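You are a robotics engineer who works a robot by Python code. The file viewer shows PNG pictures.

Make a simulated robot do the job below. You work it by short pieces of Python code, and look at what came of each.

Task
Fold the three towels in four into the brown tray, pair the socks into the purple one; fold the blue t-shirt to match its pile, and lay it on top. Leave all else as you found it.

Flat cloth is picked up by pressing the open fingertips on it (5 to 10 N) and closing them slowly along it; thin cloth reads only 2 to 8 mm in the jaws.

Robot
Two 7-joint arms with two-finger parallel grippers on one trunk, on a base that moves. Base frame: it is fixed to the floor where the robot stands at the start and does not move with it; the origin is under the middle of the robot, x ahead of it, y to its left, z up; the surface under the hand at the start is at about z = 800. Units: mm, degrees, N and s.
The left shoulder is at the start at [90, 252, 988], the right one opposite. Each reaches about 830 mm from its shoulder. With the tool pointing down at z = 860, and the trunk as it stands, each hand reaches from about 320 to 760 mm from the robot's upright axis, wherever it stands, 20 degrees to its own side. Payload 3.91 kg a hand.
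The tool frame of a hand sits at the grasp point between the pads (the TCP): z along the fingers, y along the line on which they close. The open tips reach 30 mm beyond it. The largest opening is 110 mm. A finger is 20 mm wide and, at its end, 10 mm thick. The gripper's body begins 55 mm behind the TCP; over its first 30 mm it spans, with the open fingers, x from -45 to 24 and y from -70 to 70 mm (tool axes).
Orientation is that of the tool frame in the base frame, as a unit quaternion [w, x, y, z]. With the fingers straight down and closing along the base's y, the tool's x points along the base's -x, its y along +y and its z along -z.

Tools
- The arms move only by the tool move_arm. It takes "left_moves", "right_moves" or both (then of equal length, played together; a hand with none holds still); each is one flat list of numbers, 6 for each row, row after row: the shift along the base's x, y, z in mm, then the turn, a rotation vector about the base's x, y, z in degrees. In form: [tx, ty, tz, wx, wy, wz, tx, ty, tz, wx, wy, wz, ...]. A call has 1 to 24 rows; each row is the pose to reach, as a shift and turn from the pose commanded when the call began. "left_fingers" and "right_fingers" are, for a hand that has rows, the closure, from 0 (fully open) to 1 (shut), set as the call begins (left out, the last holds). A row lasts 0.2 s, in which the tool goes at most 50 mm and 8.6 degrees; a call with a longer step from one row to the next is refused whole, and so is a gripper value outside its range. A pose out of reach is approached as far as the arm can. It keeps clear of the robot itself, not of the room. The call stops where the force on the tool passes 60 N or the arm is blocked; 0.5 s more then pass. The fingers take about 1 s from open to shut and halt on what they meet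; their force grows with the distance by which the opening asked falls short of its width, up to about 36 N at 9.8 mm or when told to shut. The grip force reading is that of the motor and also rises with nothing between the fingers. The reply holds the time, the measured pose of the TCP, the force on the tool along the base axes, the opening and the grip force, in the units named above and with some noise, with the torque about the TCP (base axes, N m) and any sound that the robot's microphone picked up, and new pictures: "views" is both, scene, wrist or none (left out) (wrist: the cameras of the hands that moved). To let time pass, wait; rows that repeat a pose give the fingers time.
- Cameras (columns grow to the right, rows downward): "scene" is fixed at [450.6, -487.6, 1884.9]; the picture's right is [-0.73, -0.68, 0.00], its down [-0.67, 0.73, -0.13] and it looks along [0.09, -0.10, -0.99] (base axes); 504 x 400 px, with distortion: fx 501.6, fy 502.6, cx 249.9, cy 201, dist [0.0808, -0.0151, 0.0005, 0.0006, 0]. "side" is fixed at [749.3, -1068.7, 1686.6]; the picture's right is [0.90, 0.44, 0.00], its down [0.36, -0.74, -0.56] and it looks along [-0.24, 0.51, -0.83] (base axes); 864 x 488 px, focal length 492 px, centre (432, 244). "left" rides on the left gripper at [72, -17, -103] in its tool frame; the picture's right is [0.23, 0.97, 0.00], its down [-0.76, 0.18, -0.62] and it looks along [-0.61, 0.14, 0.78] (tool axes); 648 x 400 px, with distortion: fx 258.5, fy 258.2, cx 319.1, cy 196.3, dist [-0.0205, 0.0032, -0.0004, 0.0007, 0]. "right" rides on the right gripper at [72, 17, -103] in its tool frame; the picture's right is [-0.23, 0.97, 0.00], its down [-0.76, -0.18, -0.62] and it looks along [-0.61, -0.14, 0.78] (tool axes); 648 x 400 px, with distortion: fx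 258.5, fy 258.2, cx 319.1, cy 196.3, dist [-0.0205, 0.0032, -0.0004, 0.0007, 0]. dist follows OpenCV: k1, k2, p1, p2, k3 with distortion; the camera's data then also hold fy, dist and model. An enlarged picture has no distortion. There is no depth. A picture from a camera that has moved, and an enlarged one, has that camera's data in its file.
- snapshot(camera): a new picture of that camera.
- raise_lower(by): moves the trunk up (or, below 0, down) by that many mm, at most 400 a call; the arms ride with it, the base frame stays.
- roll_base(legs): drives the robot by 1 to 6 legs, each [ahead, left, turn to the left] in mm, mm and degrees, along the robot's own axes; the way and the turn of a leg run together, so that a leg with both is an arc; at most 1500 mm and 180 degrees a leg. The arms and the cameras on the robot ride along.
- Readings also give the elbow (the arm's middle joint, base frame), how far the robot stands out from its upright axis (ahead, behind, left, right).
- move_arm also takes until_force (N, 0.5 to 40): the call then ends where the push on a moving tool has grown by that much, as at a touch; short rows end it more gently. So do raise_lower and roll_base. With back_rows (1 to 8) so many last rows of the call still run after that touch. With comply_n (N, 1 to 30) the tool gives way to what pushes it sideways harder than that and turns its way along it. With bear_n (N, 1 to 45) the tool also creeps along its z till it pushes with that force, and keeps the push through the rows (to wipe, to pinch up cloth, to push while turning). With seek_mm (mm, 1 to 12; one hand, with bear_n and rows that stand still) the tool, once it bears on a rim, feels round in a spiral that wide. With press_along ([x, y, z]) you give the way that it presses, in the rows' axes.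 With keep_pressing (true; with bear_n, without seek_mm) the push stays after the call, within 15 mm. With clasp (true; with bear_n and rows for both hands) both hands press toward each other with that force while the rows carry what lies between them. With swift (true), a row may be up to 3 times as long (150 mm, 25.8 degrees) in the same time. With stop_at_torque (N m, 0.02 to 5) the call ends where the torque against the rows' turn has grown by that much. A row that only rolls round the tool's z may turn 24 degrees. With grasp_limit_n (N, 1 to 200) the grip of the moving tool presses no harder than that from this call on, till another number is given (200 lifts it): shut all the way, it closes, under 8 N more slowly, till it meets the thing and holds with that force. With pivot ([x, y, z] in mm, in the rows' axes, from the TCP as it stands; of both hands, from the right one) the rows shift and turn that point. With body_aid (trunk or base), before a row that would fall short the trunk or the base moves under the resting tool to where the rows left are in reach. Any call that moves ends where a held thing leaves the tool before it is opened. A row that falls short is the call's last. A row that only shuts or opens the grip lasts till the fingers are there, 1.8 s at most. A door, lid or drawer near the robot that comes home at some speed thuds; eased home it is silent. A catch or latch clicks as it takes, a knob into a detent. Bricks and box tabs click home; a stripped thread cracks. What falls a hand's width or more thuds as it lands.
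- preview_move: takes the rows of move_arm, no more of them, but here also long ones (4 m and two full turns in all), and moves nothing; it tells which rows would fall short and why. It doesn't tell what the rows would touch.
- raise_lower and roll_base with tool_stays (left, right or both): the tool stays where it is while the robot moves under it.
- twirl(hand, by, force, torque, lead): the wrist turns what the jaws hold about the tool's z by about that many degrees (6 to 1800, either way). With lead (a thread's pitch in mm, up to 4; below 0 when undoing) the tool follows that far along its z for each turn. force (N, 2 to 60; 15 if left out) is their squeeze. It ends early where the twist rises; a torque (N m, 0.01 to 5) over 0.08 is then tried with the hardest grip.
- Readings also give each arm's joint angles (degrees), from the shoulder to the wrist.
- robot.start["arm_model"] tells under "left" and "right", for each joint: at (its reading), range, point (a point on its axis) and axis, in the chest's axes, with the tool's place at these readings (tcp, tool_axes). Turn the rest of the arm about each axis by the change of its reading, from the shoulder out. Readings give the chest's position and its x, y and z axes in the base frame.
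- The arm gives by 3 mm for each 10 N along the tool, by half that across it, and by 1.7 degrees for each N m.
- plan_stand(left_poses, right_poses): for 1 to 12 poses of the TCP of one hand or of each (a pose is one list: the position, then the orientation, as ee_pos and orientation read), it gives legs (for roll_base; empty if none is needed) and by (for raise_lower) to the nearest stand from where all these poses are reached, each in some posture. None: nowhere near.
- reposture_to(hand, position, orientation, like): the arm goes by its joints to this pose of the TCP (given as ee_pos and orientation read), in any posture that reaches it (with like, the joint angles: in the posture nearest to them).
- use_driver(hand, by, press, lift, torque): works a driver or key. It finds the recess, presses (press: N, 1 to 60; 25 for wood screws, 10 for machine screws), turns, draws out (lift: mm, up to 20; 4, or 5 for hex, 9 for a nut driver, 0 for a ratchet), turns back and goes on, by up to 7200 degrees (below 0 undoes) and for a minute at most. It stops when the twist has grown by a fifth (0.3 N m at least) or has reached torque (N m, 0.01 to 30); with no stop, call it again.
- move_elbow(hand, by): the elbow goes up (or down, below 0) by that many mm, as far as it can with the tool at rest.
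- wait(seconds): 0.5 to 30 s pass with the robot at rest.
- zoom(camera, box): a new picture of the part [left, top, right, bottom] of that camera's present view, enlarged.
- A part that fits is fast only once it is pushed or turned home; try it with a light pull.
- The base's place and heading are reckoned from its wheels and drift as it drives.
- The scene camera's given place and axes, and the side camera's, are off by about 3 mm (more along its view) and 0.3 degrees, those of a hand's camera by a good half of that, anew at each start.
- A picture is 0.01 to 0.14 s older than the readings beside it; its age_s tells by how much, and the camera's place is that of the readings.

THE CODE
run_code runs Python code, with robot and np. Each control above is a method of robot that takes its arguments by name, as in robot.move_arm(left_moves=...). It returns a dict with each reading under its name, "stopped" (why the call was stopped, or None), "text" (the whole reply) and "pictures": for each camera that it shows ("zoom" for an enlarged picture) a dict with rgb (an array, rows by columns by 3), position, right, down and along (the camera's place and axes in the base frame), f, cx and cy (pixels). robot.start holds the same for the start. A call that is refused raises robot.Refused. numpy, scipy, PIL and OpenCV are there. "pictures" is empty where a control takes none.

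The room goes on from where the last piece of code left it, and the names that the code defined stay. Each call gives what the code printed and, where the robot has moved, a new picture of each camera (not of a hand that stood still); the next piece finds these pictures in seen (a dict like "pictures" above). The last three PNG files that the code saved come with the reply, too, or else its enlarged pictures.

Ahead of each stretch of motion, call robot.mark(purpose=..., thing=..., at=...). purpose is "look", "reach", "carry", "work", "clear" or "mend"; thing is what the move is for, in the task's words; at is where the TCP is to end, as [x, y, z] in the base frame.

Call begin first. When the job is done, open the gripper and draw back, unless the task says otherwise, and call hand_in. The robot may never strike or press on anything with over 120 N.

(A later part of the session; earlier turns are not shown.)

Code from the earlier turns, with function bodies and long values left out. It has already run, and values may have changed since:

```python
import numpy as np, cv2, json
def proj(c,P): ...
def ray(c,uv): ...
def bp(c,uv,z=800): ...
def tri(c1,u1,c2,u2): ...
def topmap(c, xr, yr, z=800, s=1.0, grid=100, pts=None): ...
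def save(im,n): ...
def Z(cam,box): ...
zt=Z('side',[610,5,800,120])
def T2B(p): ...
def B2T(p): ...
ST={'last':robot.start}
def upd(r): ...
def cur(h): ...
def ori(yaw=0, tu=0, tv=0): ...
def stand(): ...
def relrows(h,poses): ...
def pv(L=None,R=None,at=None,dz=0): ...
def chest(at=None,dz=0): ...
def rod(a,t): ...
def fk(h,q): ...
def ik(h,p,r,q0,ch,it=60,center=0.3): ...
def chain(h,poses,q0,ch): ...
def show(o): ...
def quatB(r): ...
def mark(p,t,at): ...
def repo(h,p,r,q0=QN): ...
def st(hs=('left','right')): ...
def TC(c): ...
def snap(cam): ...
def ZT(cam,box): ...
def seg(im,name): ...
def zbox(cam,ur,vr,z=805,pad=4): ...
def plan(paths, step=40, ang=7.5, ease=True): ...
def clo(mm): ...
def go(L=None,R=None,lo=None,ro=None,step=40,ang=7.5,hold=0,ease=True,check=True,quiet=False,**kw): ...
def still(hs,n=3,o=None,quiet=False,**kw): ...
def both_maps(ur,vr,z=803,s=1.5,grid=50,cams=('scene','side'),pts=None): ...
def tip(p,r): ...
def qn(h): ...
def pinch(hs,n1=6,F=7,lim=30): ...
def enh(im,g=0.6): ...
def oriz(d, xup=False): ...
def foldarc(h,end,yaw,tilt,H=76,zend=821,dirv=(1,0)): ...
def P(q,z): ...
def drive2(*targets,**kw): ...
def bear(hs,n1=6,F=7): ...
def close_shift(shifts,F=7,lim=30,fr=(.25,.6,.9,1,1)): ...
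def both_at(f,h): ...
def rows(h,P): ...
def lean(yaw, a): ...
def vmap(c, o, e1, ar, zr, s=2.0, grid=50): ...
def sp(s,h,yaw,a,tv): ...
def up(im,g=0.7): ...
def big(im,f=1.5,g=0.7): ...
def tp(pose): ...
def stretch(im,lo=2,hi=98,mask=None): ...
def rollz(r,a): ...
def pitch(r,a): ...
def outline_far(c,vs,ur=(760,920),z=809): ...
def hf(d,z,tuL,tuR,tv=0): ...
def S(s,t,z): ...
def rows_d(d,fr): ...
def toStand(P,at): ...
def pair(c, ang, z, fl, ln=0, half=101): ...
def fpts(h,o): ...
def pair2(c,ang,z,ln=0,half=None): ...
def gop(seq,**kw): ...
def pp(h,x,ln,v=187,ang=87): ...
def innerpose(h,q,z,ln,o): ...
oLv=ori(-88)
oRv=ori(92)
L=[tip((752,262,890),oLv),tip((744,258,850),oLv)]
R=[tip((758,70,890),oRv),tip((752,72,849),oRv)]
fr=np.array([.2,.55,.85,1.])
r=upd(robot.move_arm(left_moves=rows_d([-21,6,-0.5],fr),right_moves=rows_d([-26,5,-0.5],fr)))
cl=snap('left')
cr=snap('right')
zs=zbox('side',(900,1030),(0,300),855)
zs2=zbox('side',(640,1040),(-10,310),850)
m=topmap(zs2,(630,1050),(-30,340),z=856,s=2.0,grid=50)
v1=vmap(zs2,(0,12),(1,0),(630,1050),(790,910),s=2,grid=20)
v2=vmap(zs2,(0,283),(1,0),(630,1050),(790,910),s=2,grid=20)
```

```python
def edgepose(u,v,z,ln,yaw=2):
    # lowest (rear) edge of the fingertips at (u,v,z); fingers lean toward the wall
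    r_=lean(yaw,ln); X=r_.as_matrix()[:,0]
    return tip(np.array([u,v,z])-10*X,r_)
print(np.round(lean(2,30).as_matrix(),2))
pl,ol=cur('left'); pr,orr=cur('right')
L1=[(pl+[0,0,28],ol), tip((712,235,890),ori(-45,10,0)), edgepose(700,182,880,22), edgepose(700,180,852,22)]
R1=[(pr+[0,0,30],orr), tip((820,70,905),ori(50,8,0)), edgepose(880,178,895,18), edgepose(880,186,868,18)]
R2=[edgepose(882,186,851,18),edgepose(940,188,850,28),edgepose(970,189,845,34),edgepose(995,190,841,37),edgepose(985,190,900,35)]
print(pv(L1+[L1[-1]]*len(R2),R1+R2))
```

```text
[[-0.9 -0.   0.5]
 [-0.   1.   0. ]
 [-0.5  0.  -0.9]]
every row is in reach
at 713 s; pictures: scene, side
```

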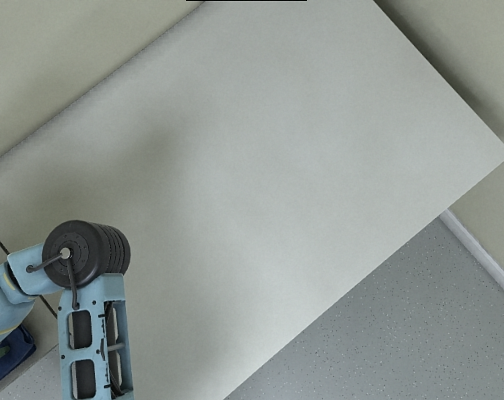

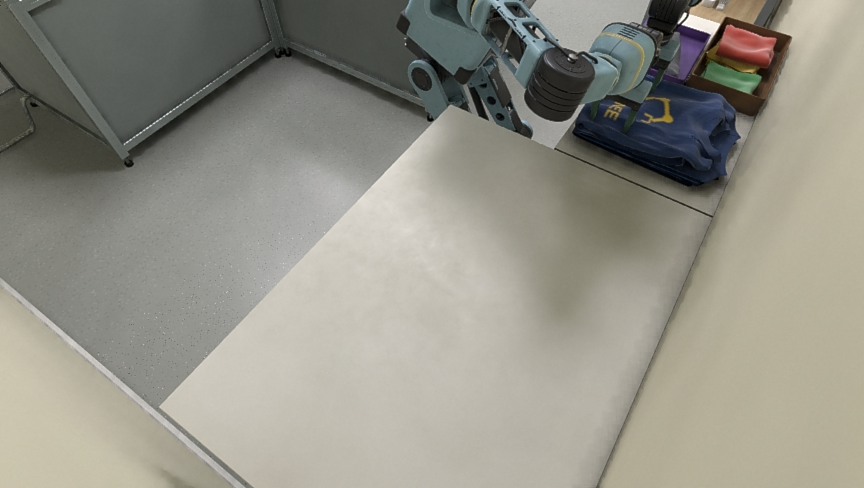

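```python
mark('mend','blue t-shirt: hold its fold end and smooth its collar',L1[-1][0])
go(L=L1,R=R1,lo=100,ro=110,step=30,ang=7.8)
go(L=[edgepose(700,180,845.5,22)],R=[R2[0]],step=10,hold=2)
cl=snap('left'); cr=snap('right')
save(np.hstack([big(cl['rgb'],1.3,.6),big(cr['rgb'],1.3,.6)]),'a.png')
zs=zbox('side',(850,1030),(0,300),855); save(up(zs['rgb'],.6),'c.png')
print([l for l in ST['last']['text'].split('\n') if 'stands out' in l or 'mean' in l])
```

```text
left p [698.2 179.2 883.3] z-axis [ 37.   1. -93.] F [1.8 0.8 1. ] open 99.9 grip 0.1 q [105   6 -99 115  56 -93 110]
right p [879.5 185.9 899.3] z-axis [ 31.   1. -95.] F [ 0.6 -0.6  0.4] open 109.8 grip 0.0 q [110  18 -97  91  68 -78  77]
left p [697.7 180.4 877.7] z-axis [ 38.   1. -93.] F [2.5 0.7 4. ] open 99.9 grip 0.0 q [ 104    6 -100  115   55  -93  110]
right p [882.  186.3 883.5] z-axis [ 30.   2. -95.] F [ 0.7 -0.8  2.4] open 109.8 grip 0.1 q [109  17 -98  89  67 -76  77]
['left_mean force: [2.54, 0.27, 3.5]', 'right_mean force: [0.35, -1.02, 2.34]', 'stands out: [590.0, 280.0, 320.0, 390.0]']
at 718 s; pictures: scene, right, left, side, a.png, c.png
```

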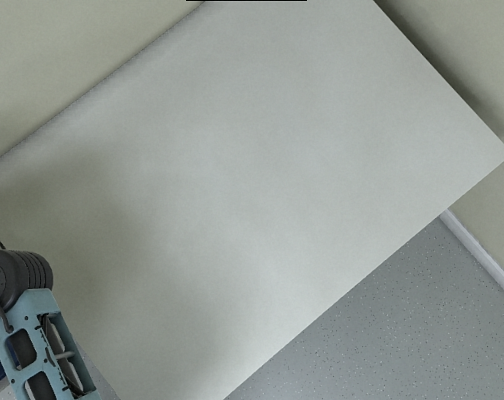

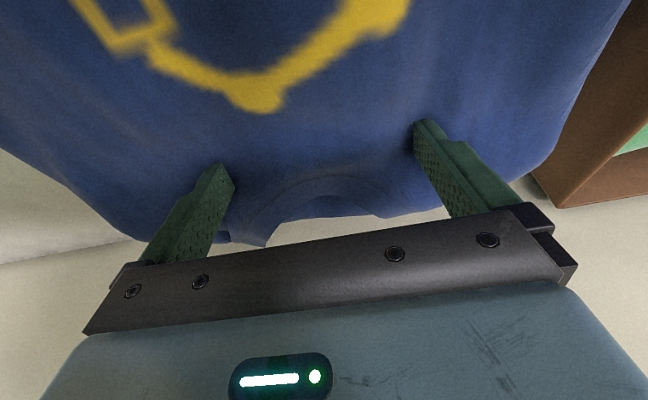

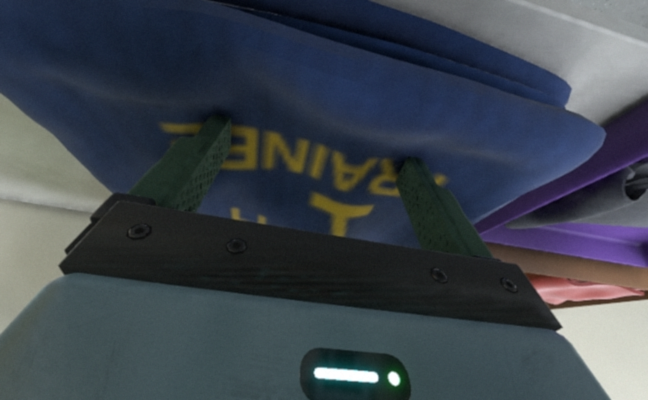

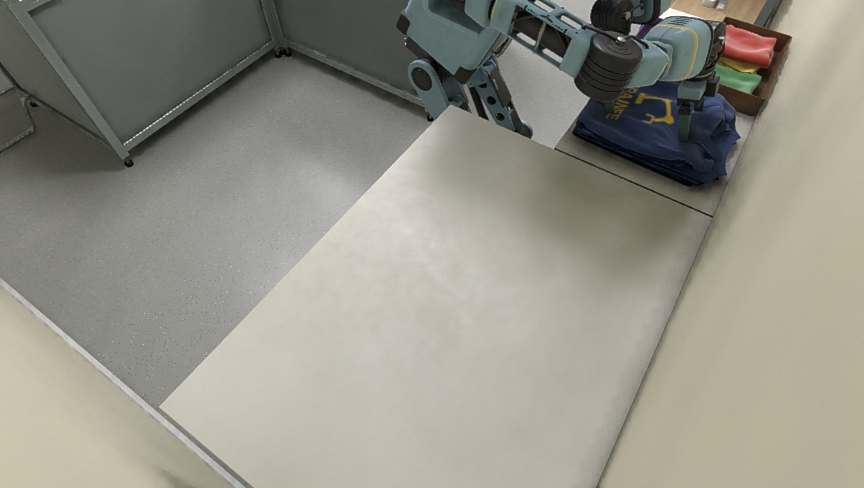

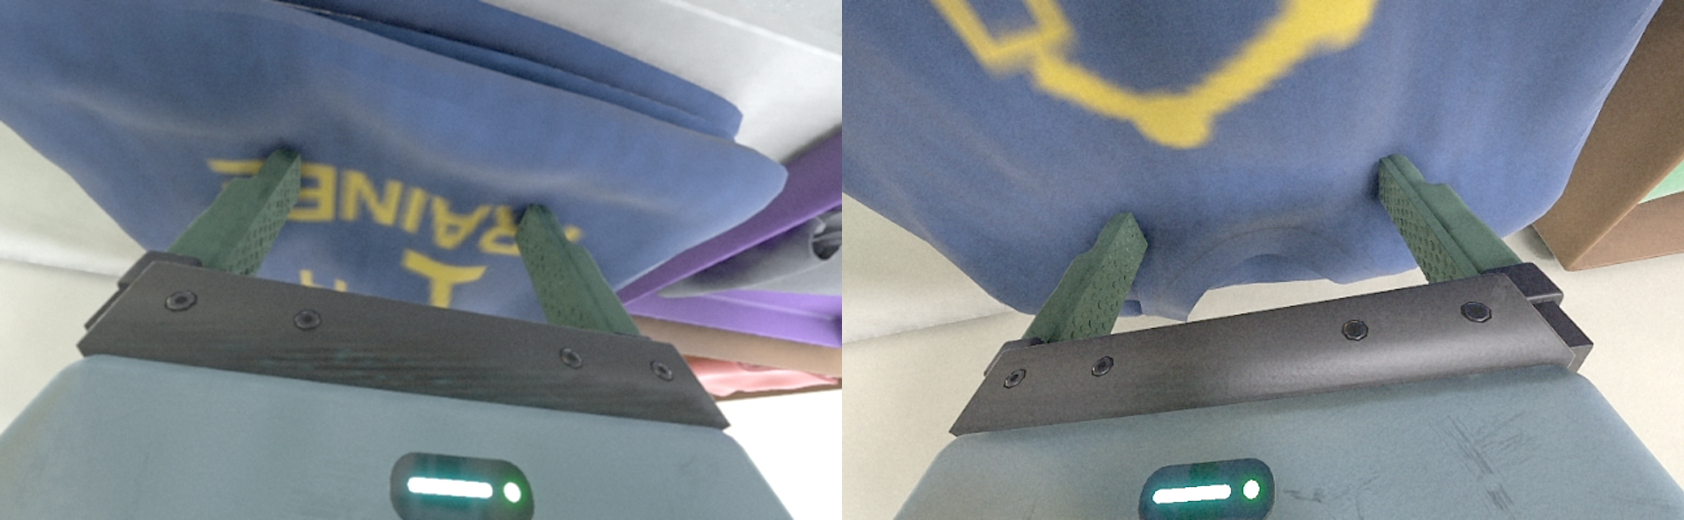

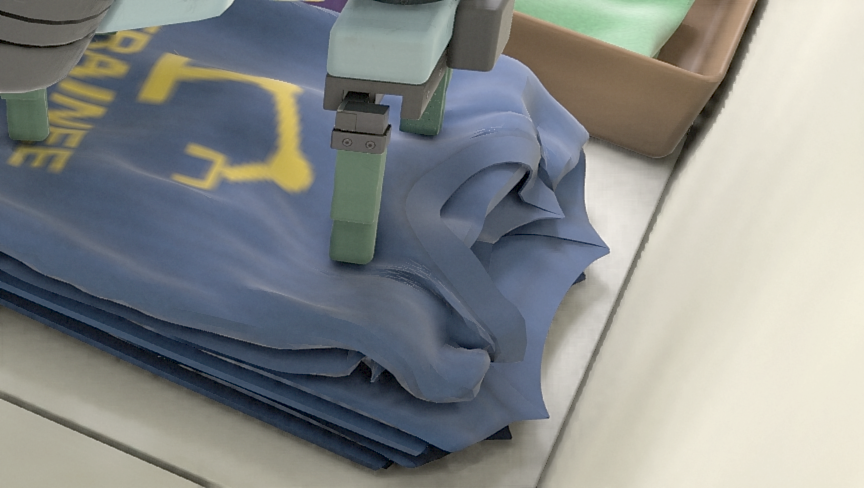

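```python
pl,ol=cur('left')
mark('mend','blue t-shirt: smooth its collar out',R2[3][0])
Lh=(pl+[0,0,-3.2],ol)
go(L=[Lh,Lh,Lh],R=[edgepose(885,186,852,19),edgepose(915,187,853,24),edgepose(945,188,852,29)],step=11,ang=4)
cr=snap('right'); cl=snap('left')
save(np.hstack([big(cl['rgb'],1.3,.6),big(cr['rgb'],1.3,.6)]),'a.png')
zs=zbox('side',(850,1030),(0,300),855); save(up(zs['rgb'],.6),'c.png')
print([l for l in ST['last']['text'].split('\n') if 'stands out' in l or 'mean' in l])
```

```text
left p [697.7 180.3 876.4] z-axis [ 38.   2. -93.] F [3.  0.5 8.4] open 99.9 grip 0.1 q [ 104    6 -100  115   55  -93  110]
right p [938.9 187.3 882.8] z-axis [ 48.   1. -88.] F [-0.2 -0.7  1.1] open 109.8 grip 0.0 q [ 110   15 -100   82   57  -69   78]
['stands out: [640.0, 280.0, 320.0, 380.0]']
at 720 s; pictures: scene, right, side, a.png, c.png
```

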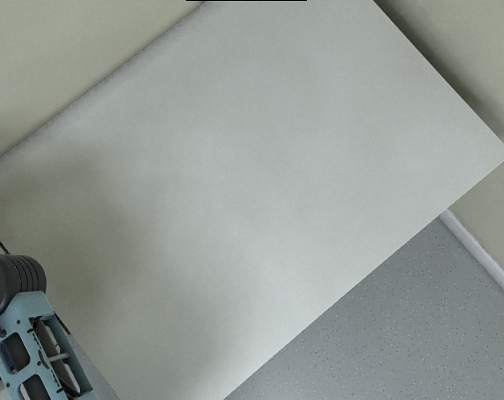

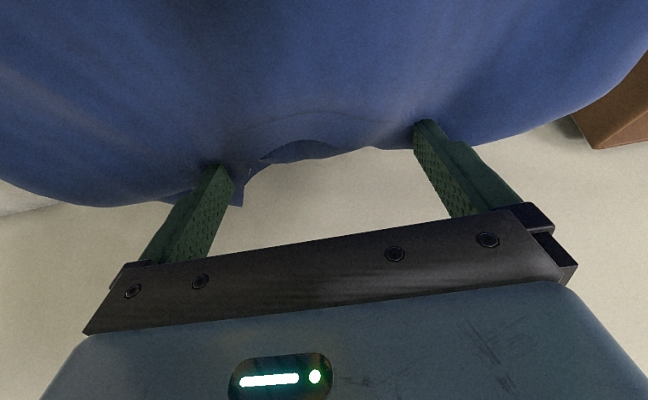

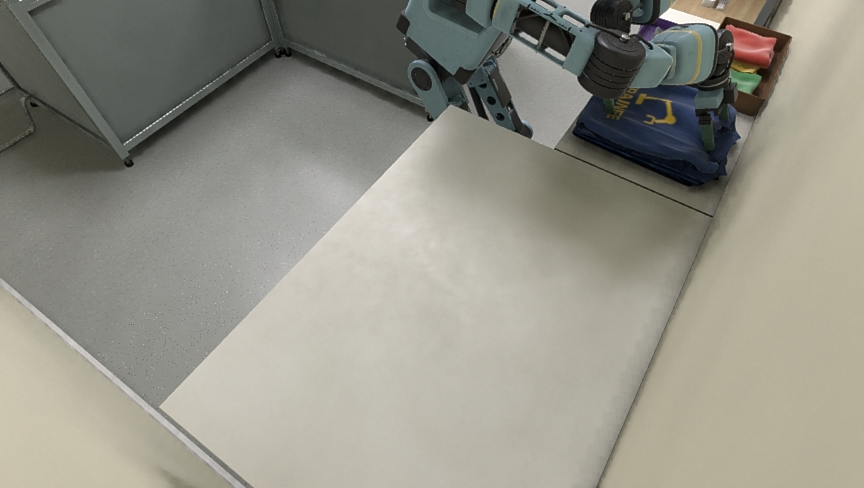

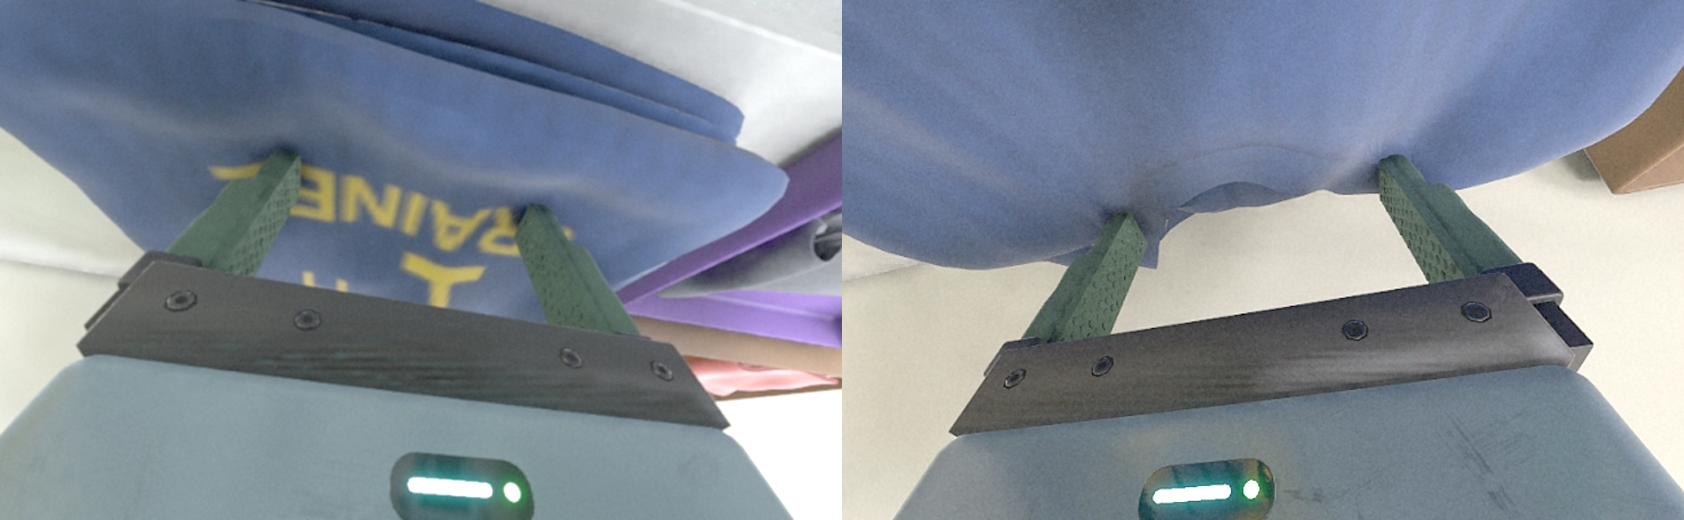

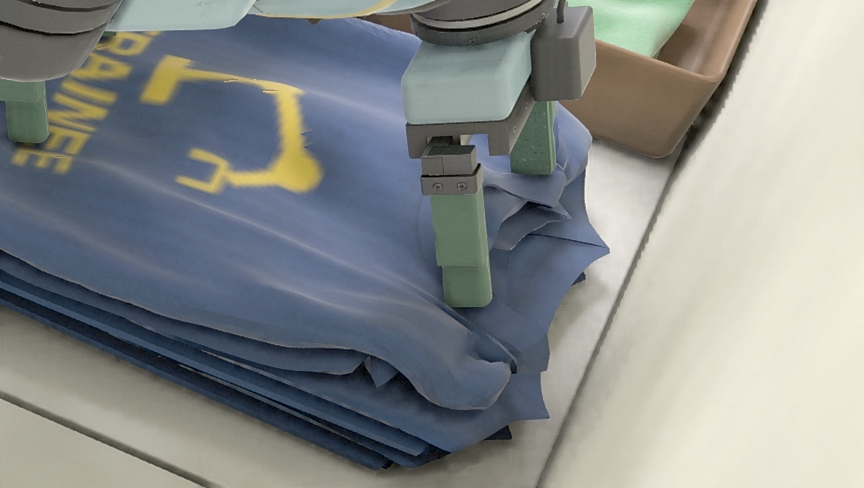

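```python
mark('mend','blue t-shirt: smooth its collar out',edgepose(992,189,839,37)[0])
go(R=[edgepose(970,188,844,33),edgepose(992,189,839.5,37),edgepose(990,187,868,37),edgepose(930,130,960,25)],step=16,ang=4)
cr=snap('right')
save(big(cr['rgb'],1.3,.6),'a.png')
zs=zbox('side',(850,1030),(0,300),855); save(up(zs['rgb'],.6),'c.png')
zs2=zbox('side',(640,1040),(-10,310),850)
save(up(topmap(zs2,(630,1050),(-30,340),z=852,s=2.0,grid=50),.7),'b.png')
st(['left'])
```

```text
right p [926.4 130.1 991.3] z-axis [ 43.   2. -90.] F [ 0.9 -0.7  0.2] open 109.8 grip 0.0 q [119  26 -94  92  70 -78  70]
left p [697.6 180.2 876.4] z-axis [ 38.   2. -93.] F [2.4 0.8 8.1] open 99.9 grip 0.0 q [ 104    6 -100  115   55  -93  110]
at 723 s; pictures: scene, right, side, a.png, c.png, b.png
```

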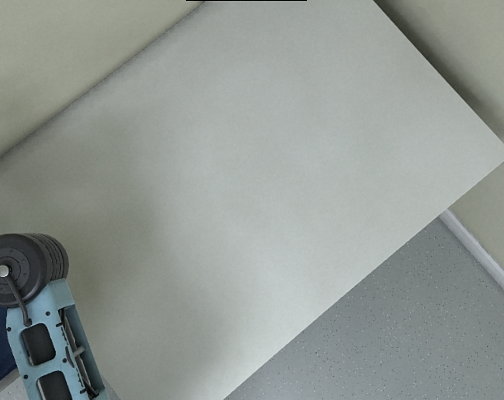

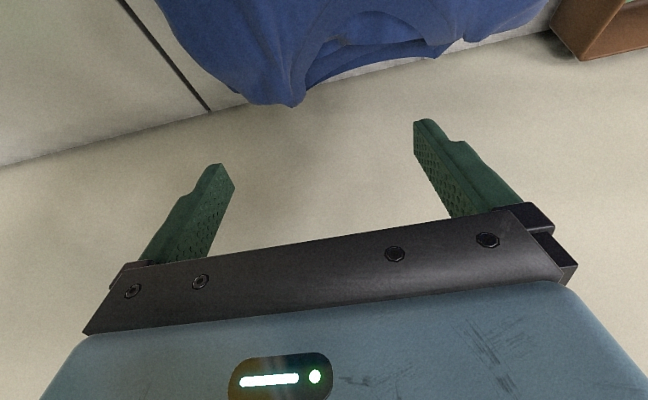

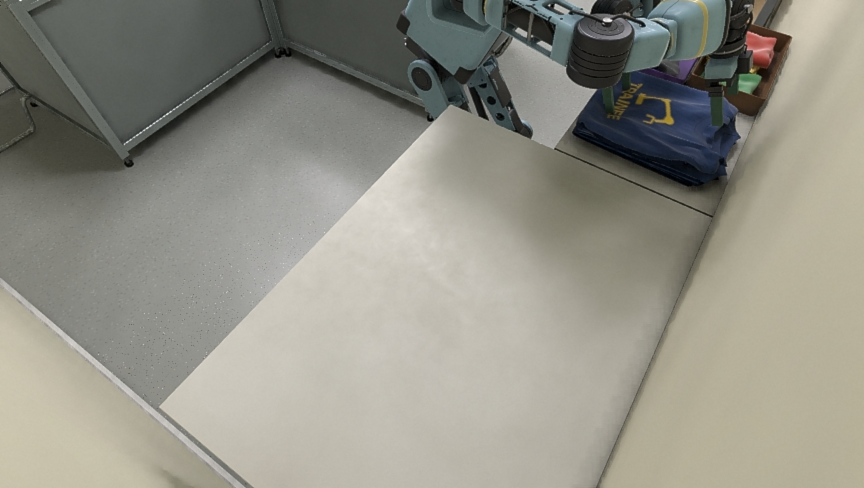

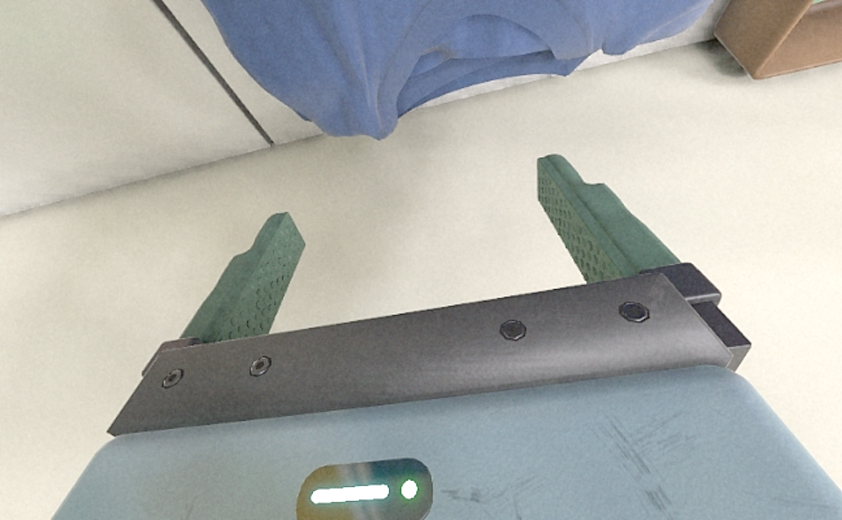

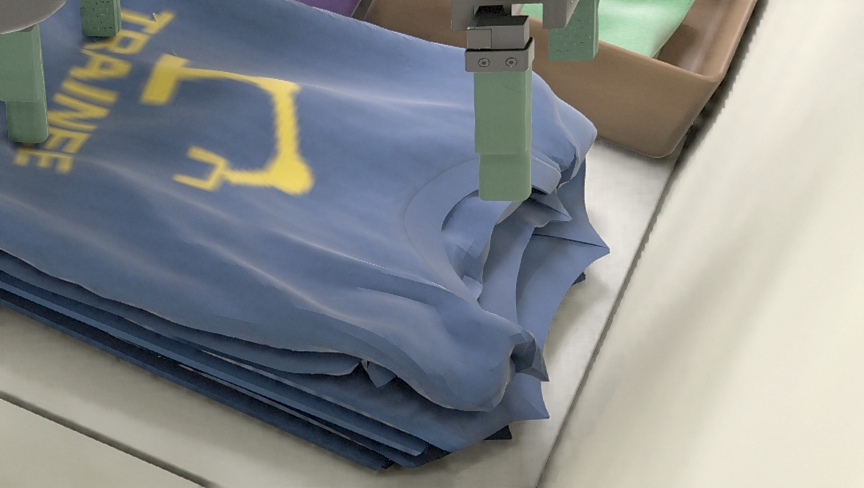

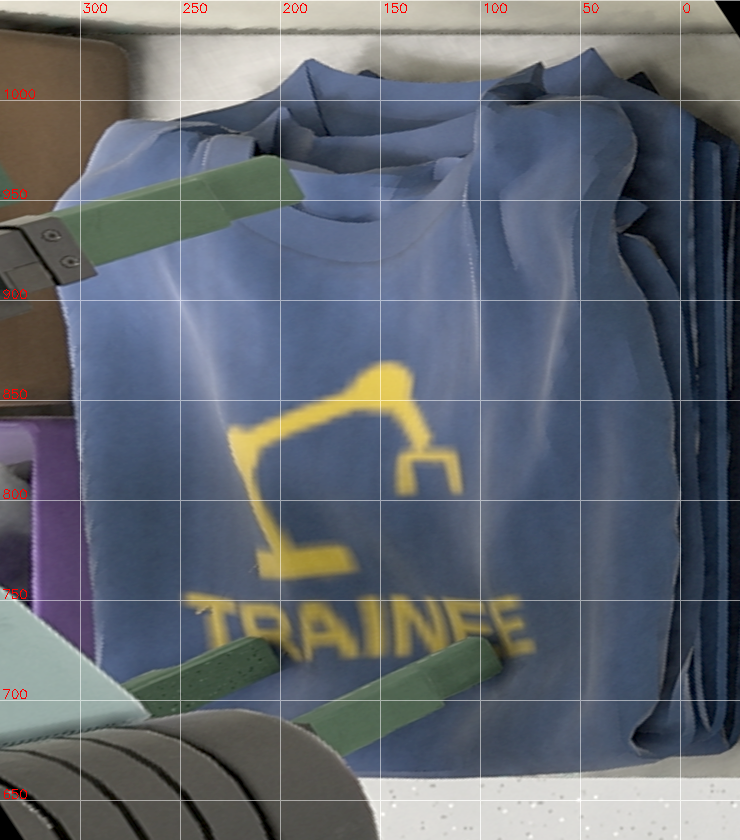

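```python
pl,ol=cur('left'); pr,orr=cur('right')
L=[(pl+[-2,0,35],ol),(np.array([665,290,1010.]),lean(-5,22)),(np.array([625,420,1090.]),lean(-10,22))]
R=[(pr+[-15,-25,15],orr),(np.array([770,-10,1050.]),lean(8,24)),(np.array([630,-40,1090.]),lean(15,22))]
mark('clear','blue t-shirt',L[-1][0])
go(L=L,R=R,lo=None,ro=110,step=38)
zs2=zbox('side',(640,1040),(-10,310),850); save(up(zs2['rgb'],.7),'a.png')
zt=zbox('side',(650,1040),(330,640),850); save(up(zt['rgb'],.8),'b.png')
cl=snap('left'); cr=snap('right')
save(np.hstack([big(cl['rgb'],1.3,.7),big(cr['rgb'],1.3,.7)]),'c.png')
```

```text
PREVIEW: left hand would fall short: row 9, 10, 11, 12 (row 9: joint 4 at its end (1 is at the shoulder); short by 21.0 mm and 1.0 degrees; the last pose is in reach with the trunk moved by -100.0 mm; with body_aid the robot looks for a place from which the rows are in reach)
right hand would fall short: row 10, 11, 12 (row 10: joint 4 at its end (1 is at the shoulder); short by 26.0 mm and 1.0 degrees; the last pose is in reach with the trunk moved by -100.0 mm; with body_aid the robot looks for a place from which the rows are in reach)
Traceback (most recent call last):
  File "code231", line 5, in <module>
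    go(L=L,R=R,lo=None,ro=110,step=38)
    ~~^^^^^^^^^^^^^^^^^^^^^^^^^^^^^^^^
  File "code12", line 36, in go
    if 'short' in t and 'would fall short' in t: print('PREVIEW:',t); raise RuntimeError('preview short')
                                                                      ^^^^^^^^^^^^^^^^^^^^^^^^^^^^^^^^^^^
RuntimeError: preview short
at 723 s; pictures: scene, side
```

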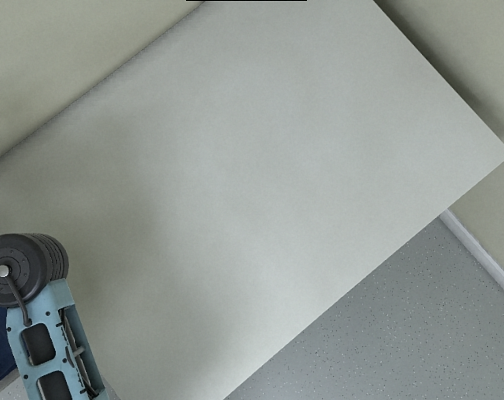

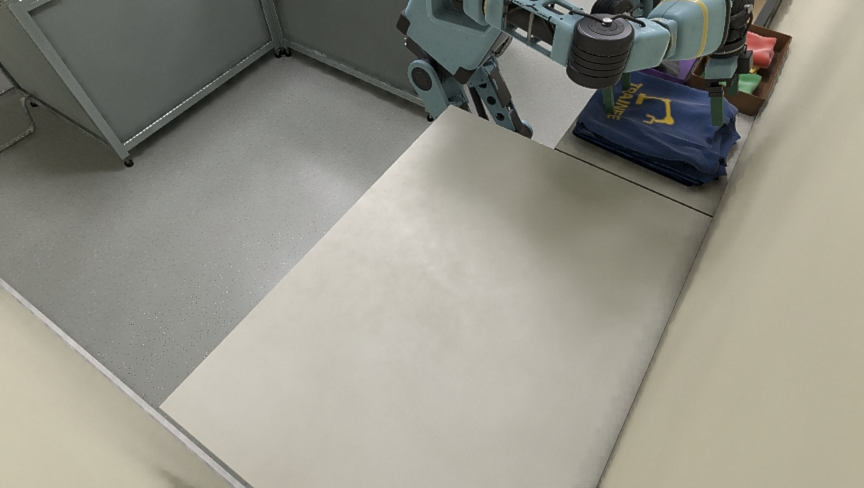

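```python
pl,ol=cur('left'); pr,orr=cur('right')
L=[(pl+[-2,0,35],ol),(np.array([690,280,1000.]),lean(-5,20)),(np.array([680,400,1070.]),lean(-10,16))]
R=[(pr+[-15,-25,15],orr),(np.array([790,0,1045.]),lean(8,22)),(np.array([685,-40,1070.]),lean(15,16))]
print(pv(L,R))
mark('clear','blue t-shirt',L[-1][0])
go(L=L,R=R,step=38)
zs2=zbox('side',(640,1040),(-10,310),850); save(up(zs2['rgb'],.7),'a.png')
zt=zbox('side',(650,1040),(330,640),850); save(up(zt['rgb'],.8),'b.png')
cl=snap('left'); cr=snap('right')
save(np.hstack([big(cl['rgb'],1.3,.7),big(cr['rgb'],1.3,.7)]),'c.png')
```

```text
every row is in reach
left p [ 679.3  400.5 1067.7] z-axis [ 27.  -5. -96.] F [1.5 0.6 0.1] open 99.9 grip 0.0 q [120  51 -73 139  92 -97  74]
right p [ 685.2  -40.7 1069.3] z-axis [ 27.   7. -96.] F [ 1.1 -0.5  0.5] open 109.8 grip 0.1 q [131  70 -83 143  96 -91  62]
at 725 s; pictures: scene, right, left, side, a.png, b.png, c.png
```

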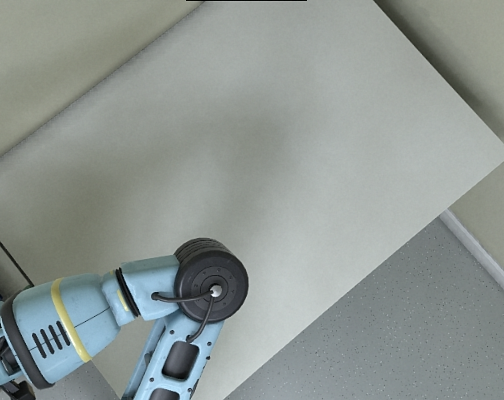

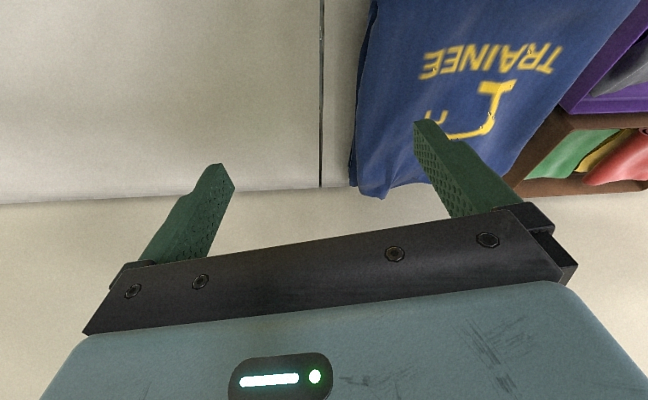

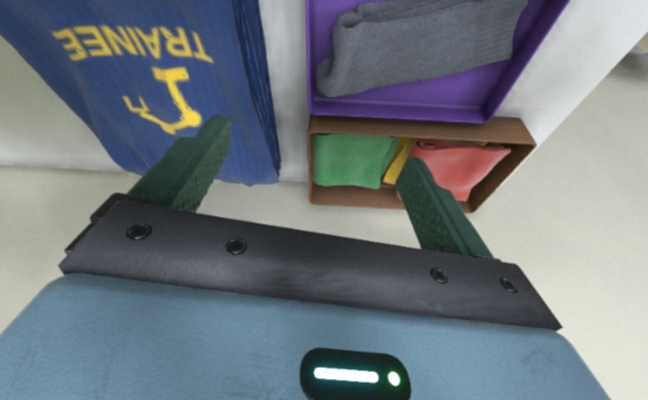

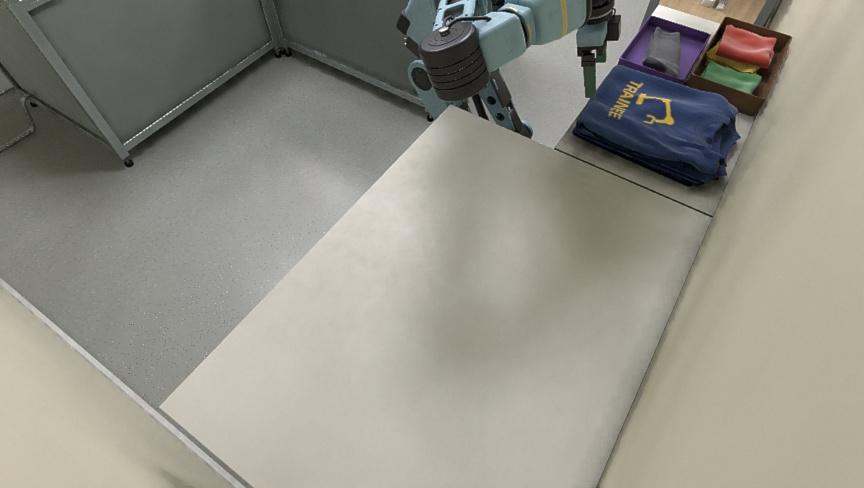

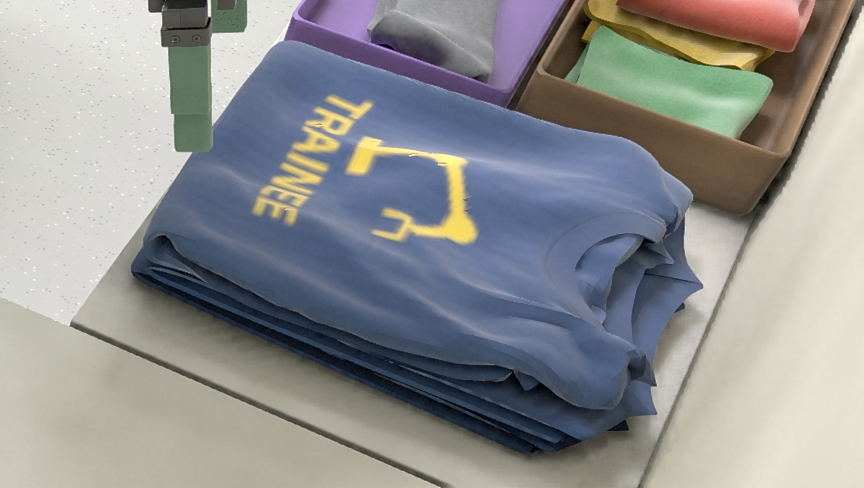

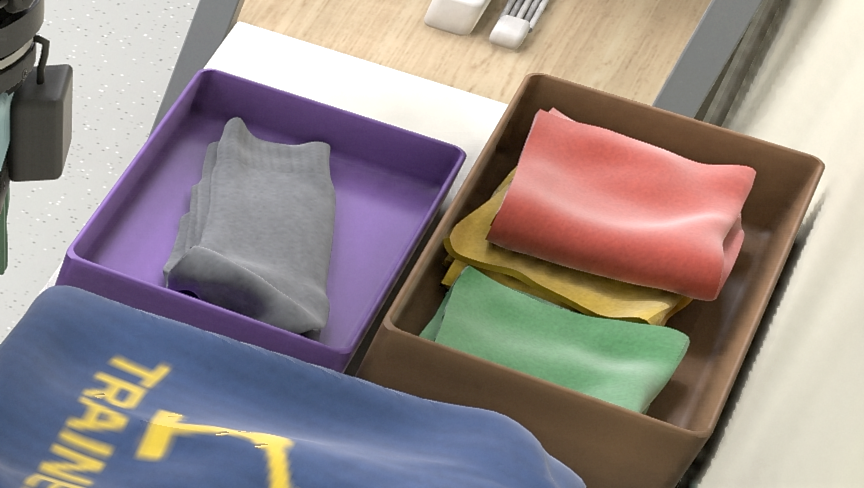

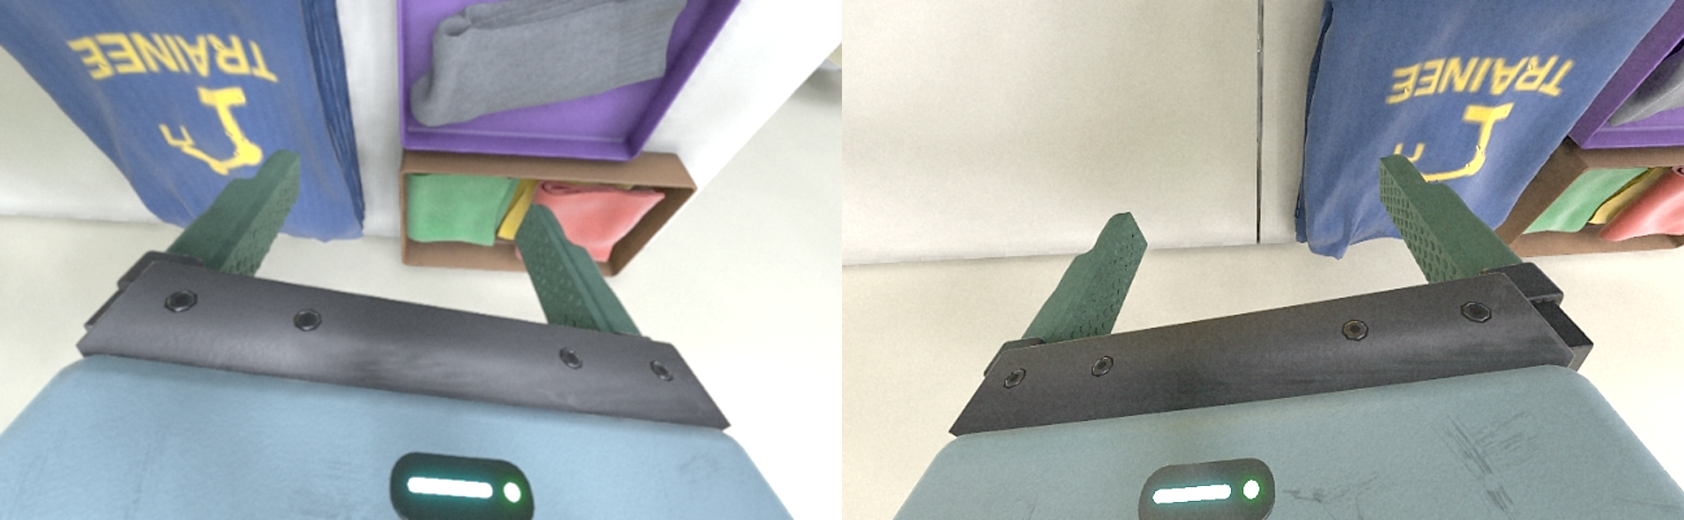

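```python
s0=robot.start['pictures']['side']['rgb']; s1=snap('side')['rgb']
crop=lambda im: cv2.resize(im[0:230,540:830],None,fx=2.8,fy=2.8,interpolation=cv2.INTER_CUBIC)
save(np.hstack([crop(s0),crop(s1)]),'a.png')
save(np.vstack([s0,s1]),'b.png')
zs2=zbox('side',(640,1040),(-10,310),850)
save(up(topmap(zs2,(630,1050),(-30,340),z=856,s=2.0,grid=50),.7),'c.png')
```

```text
at 725 s; pictures: a.png, b.png, c.png
```

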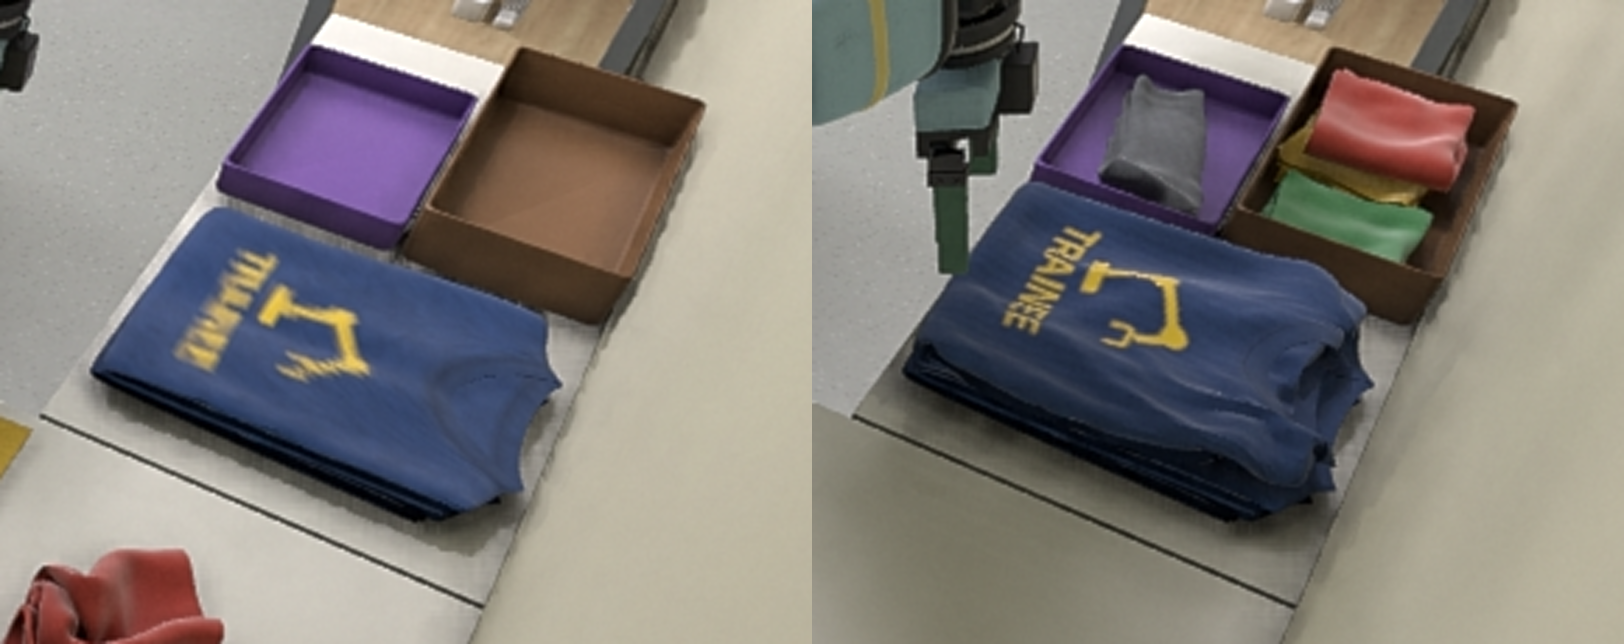

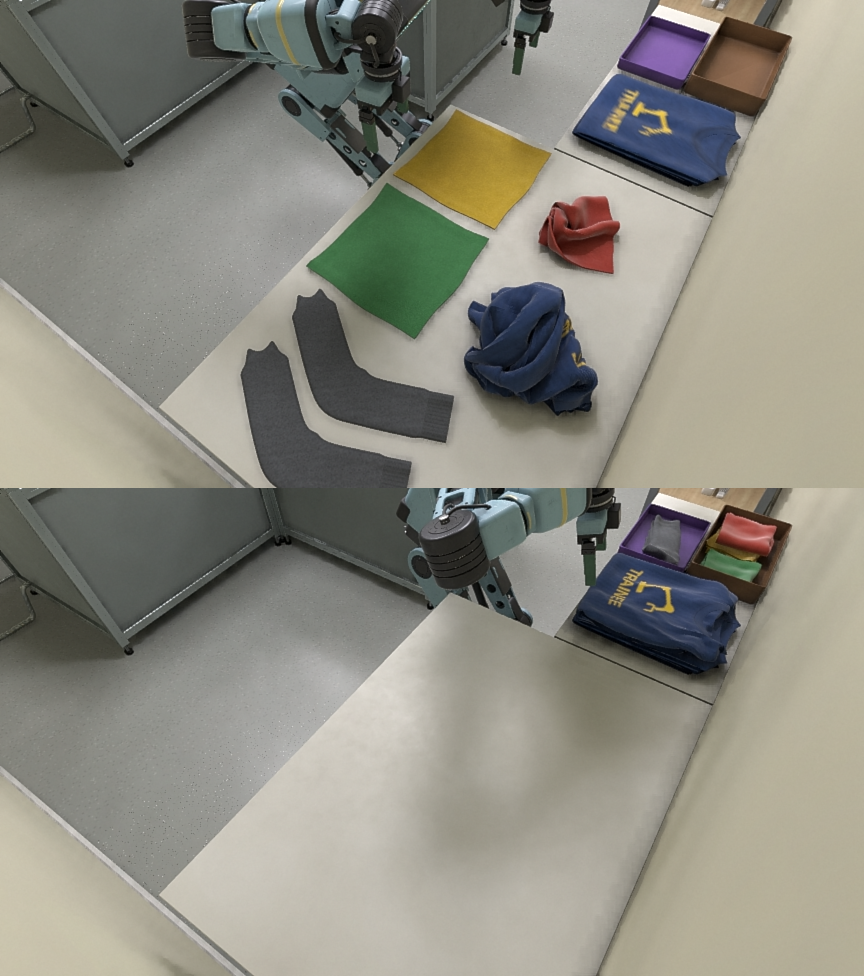

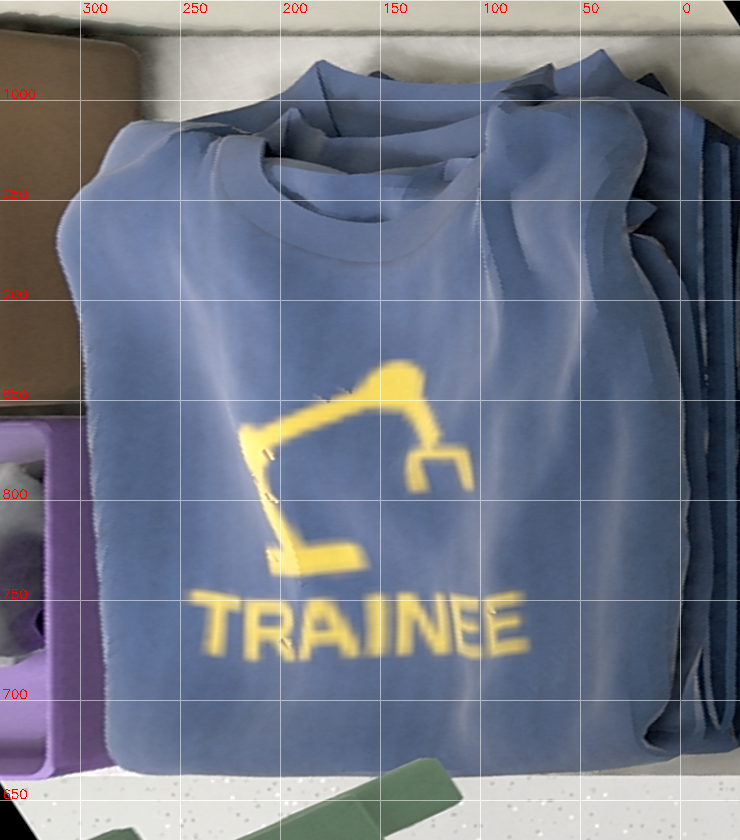

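Request:
hand_in()

```text
Handed in.
```

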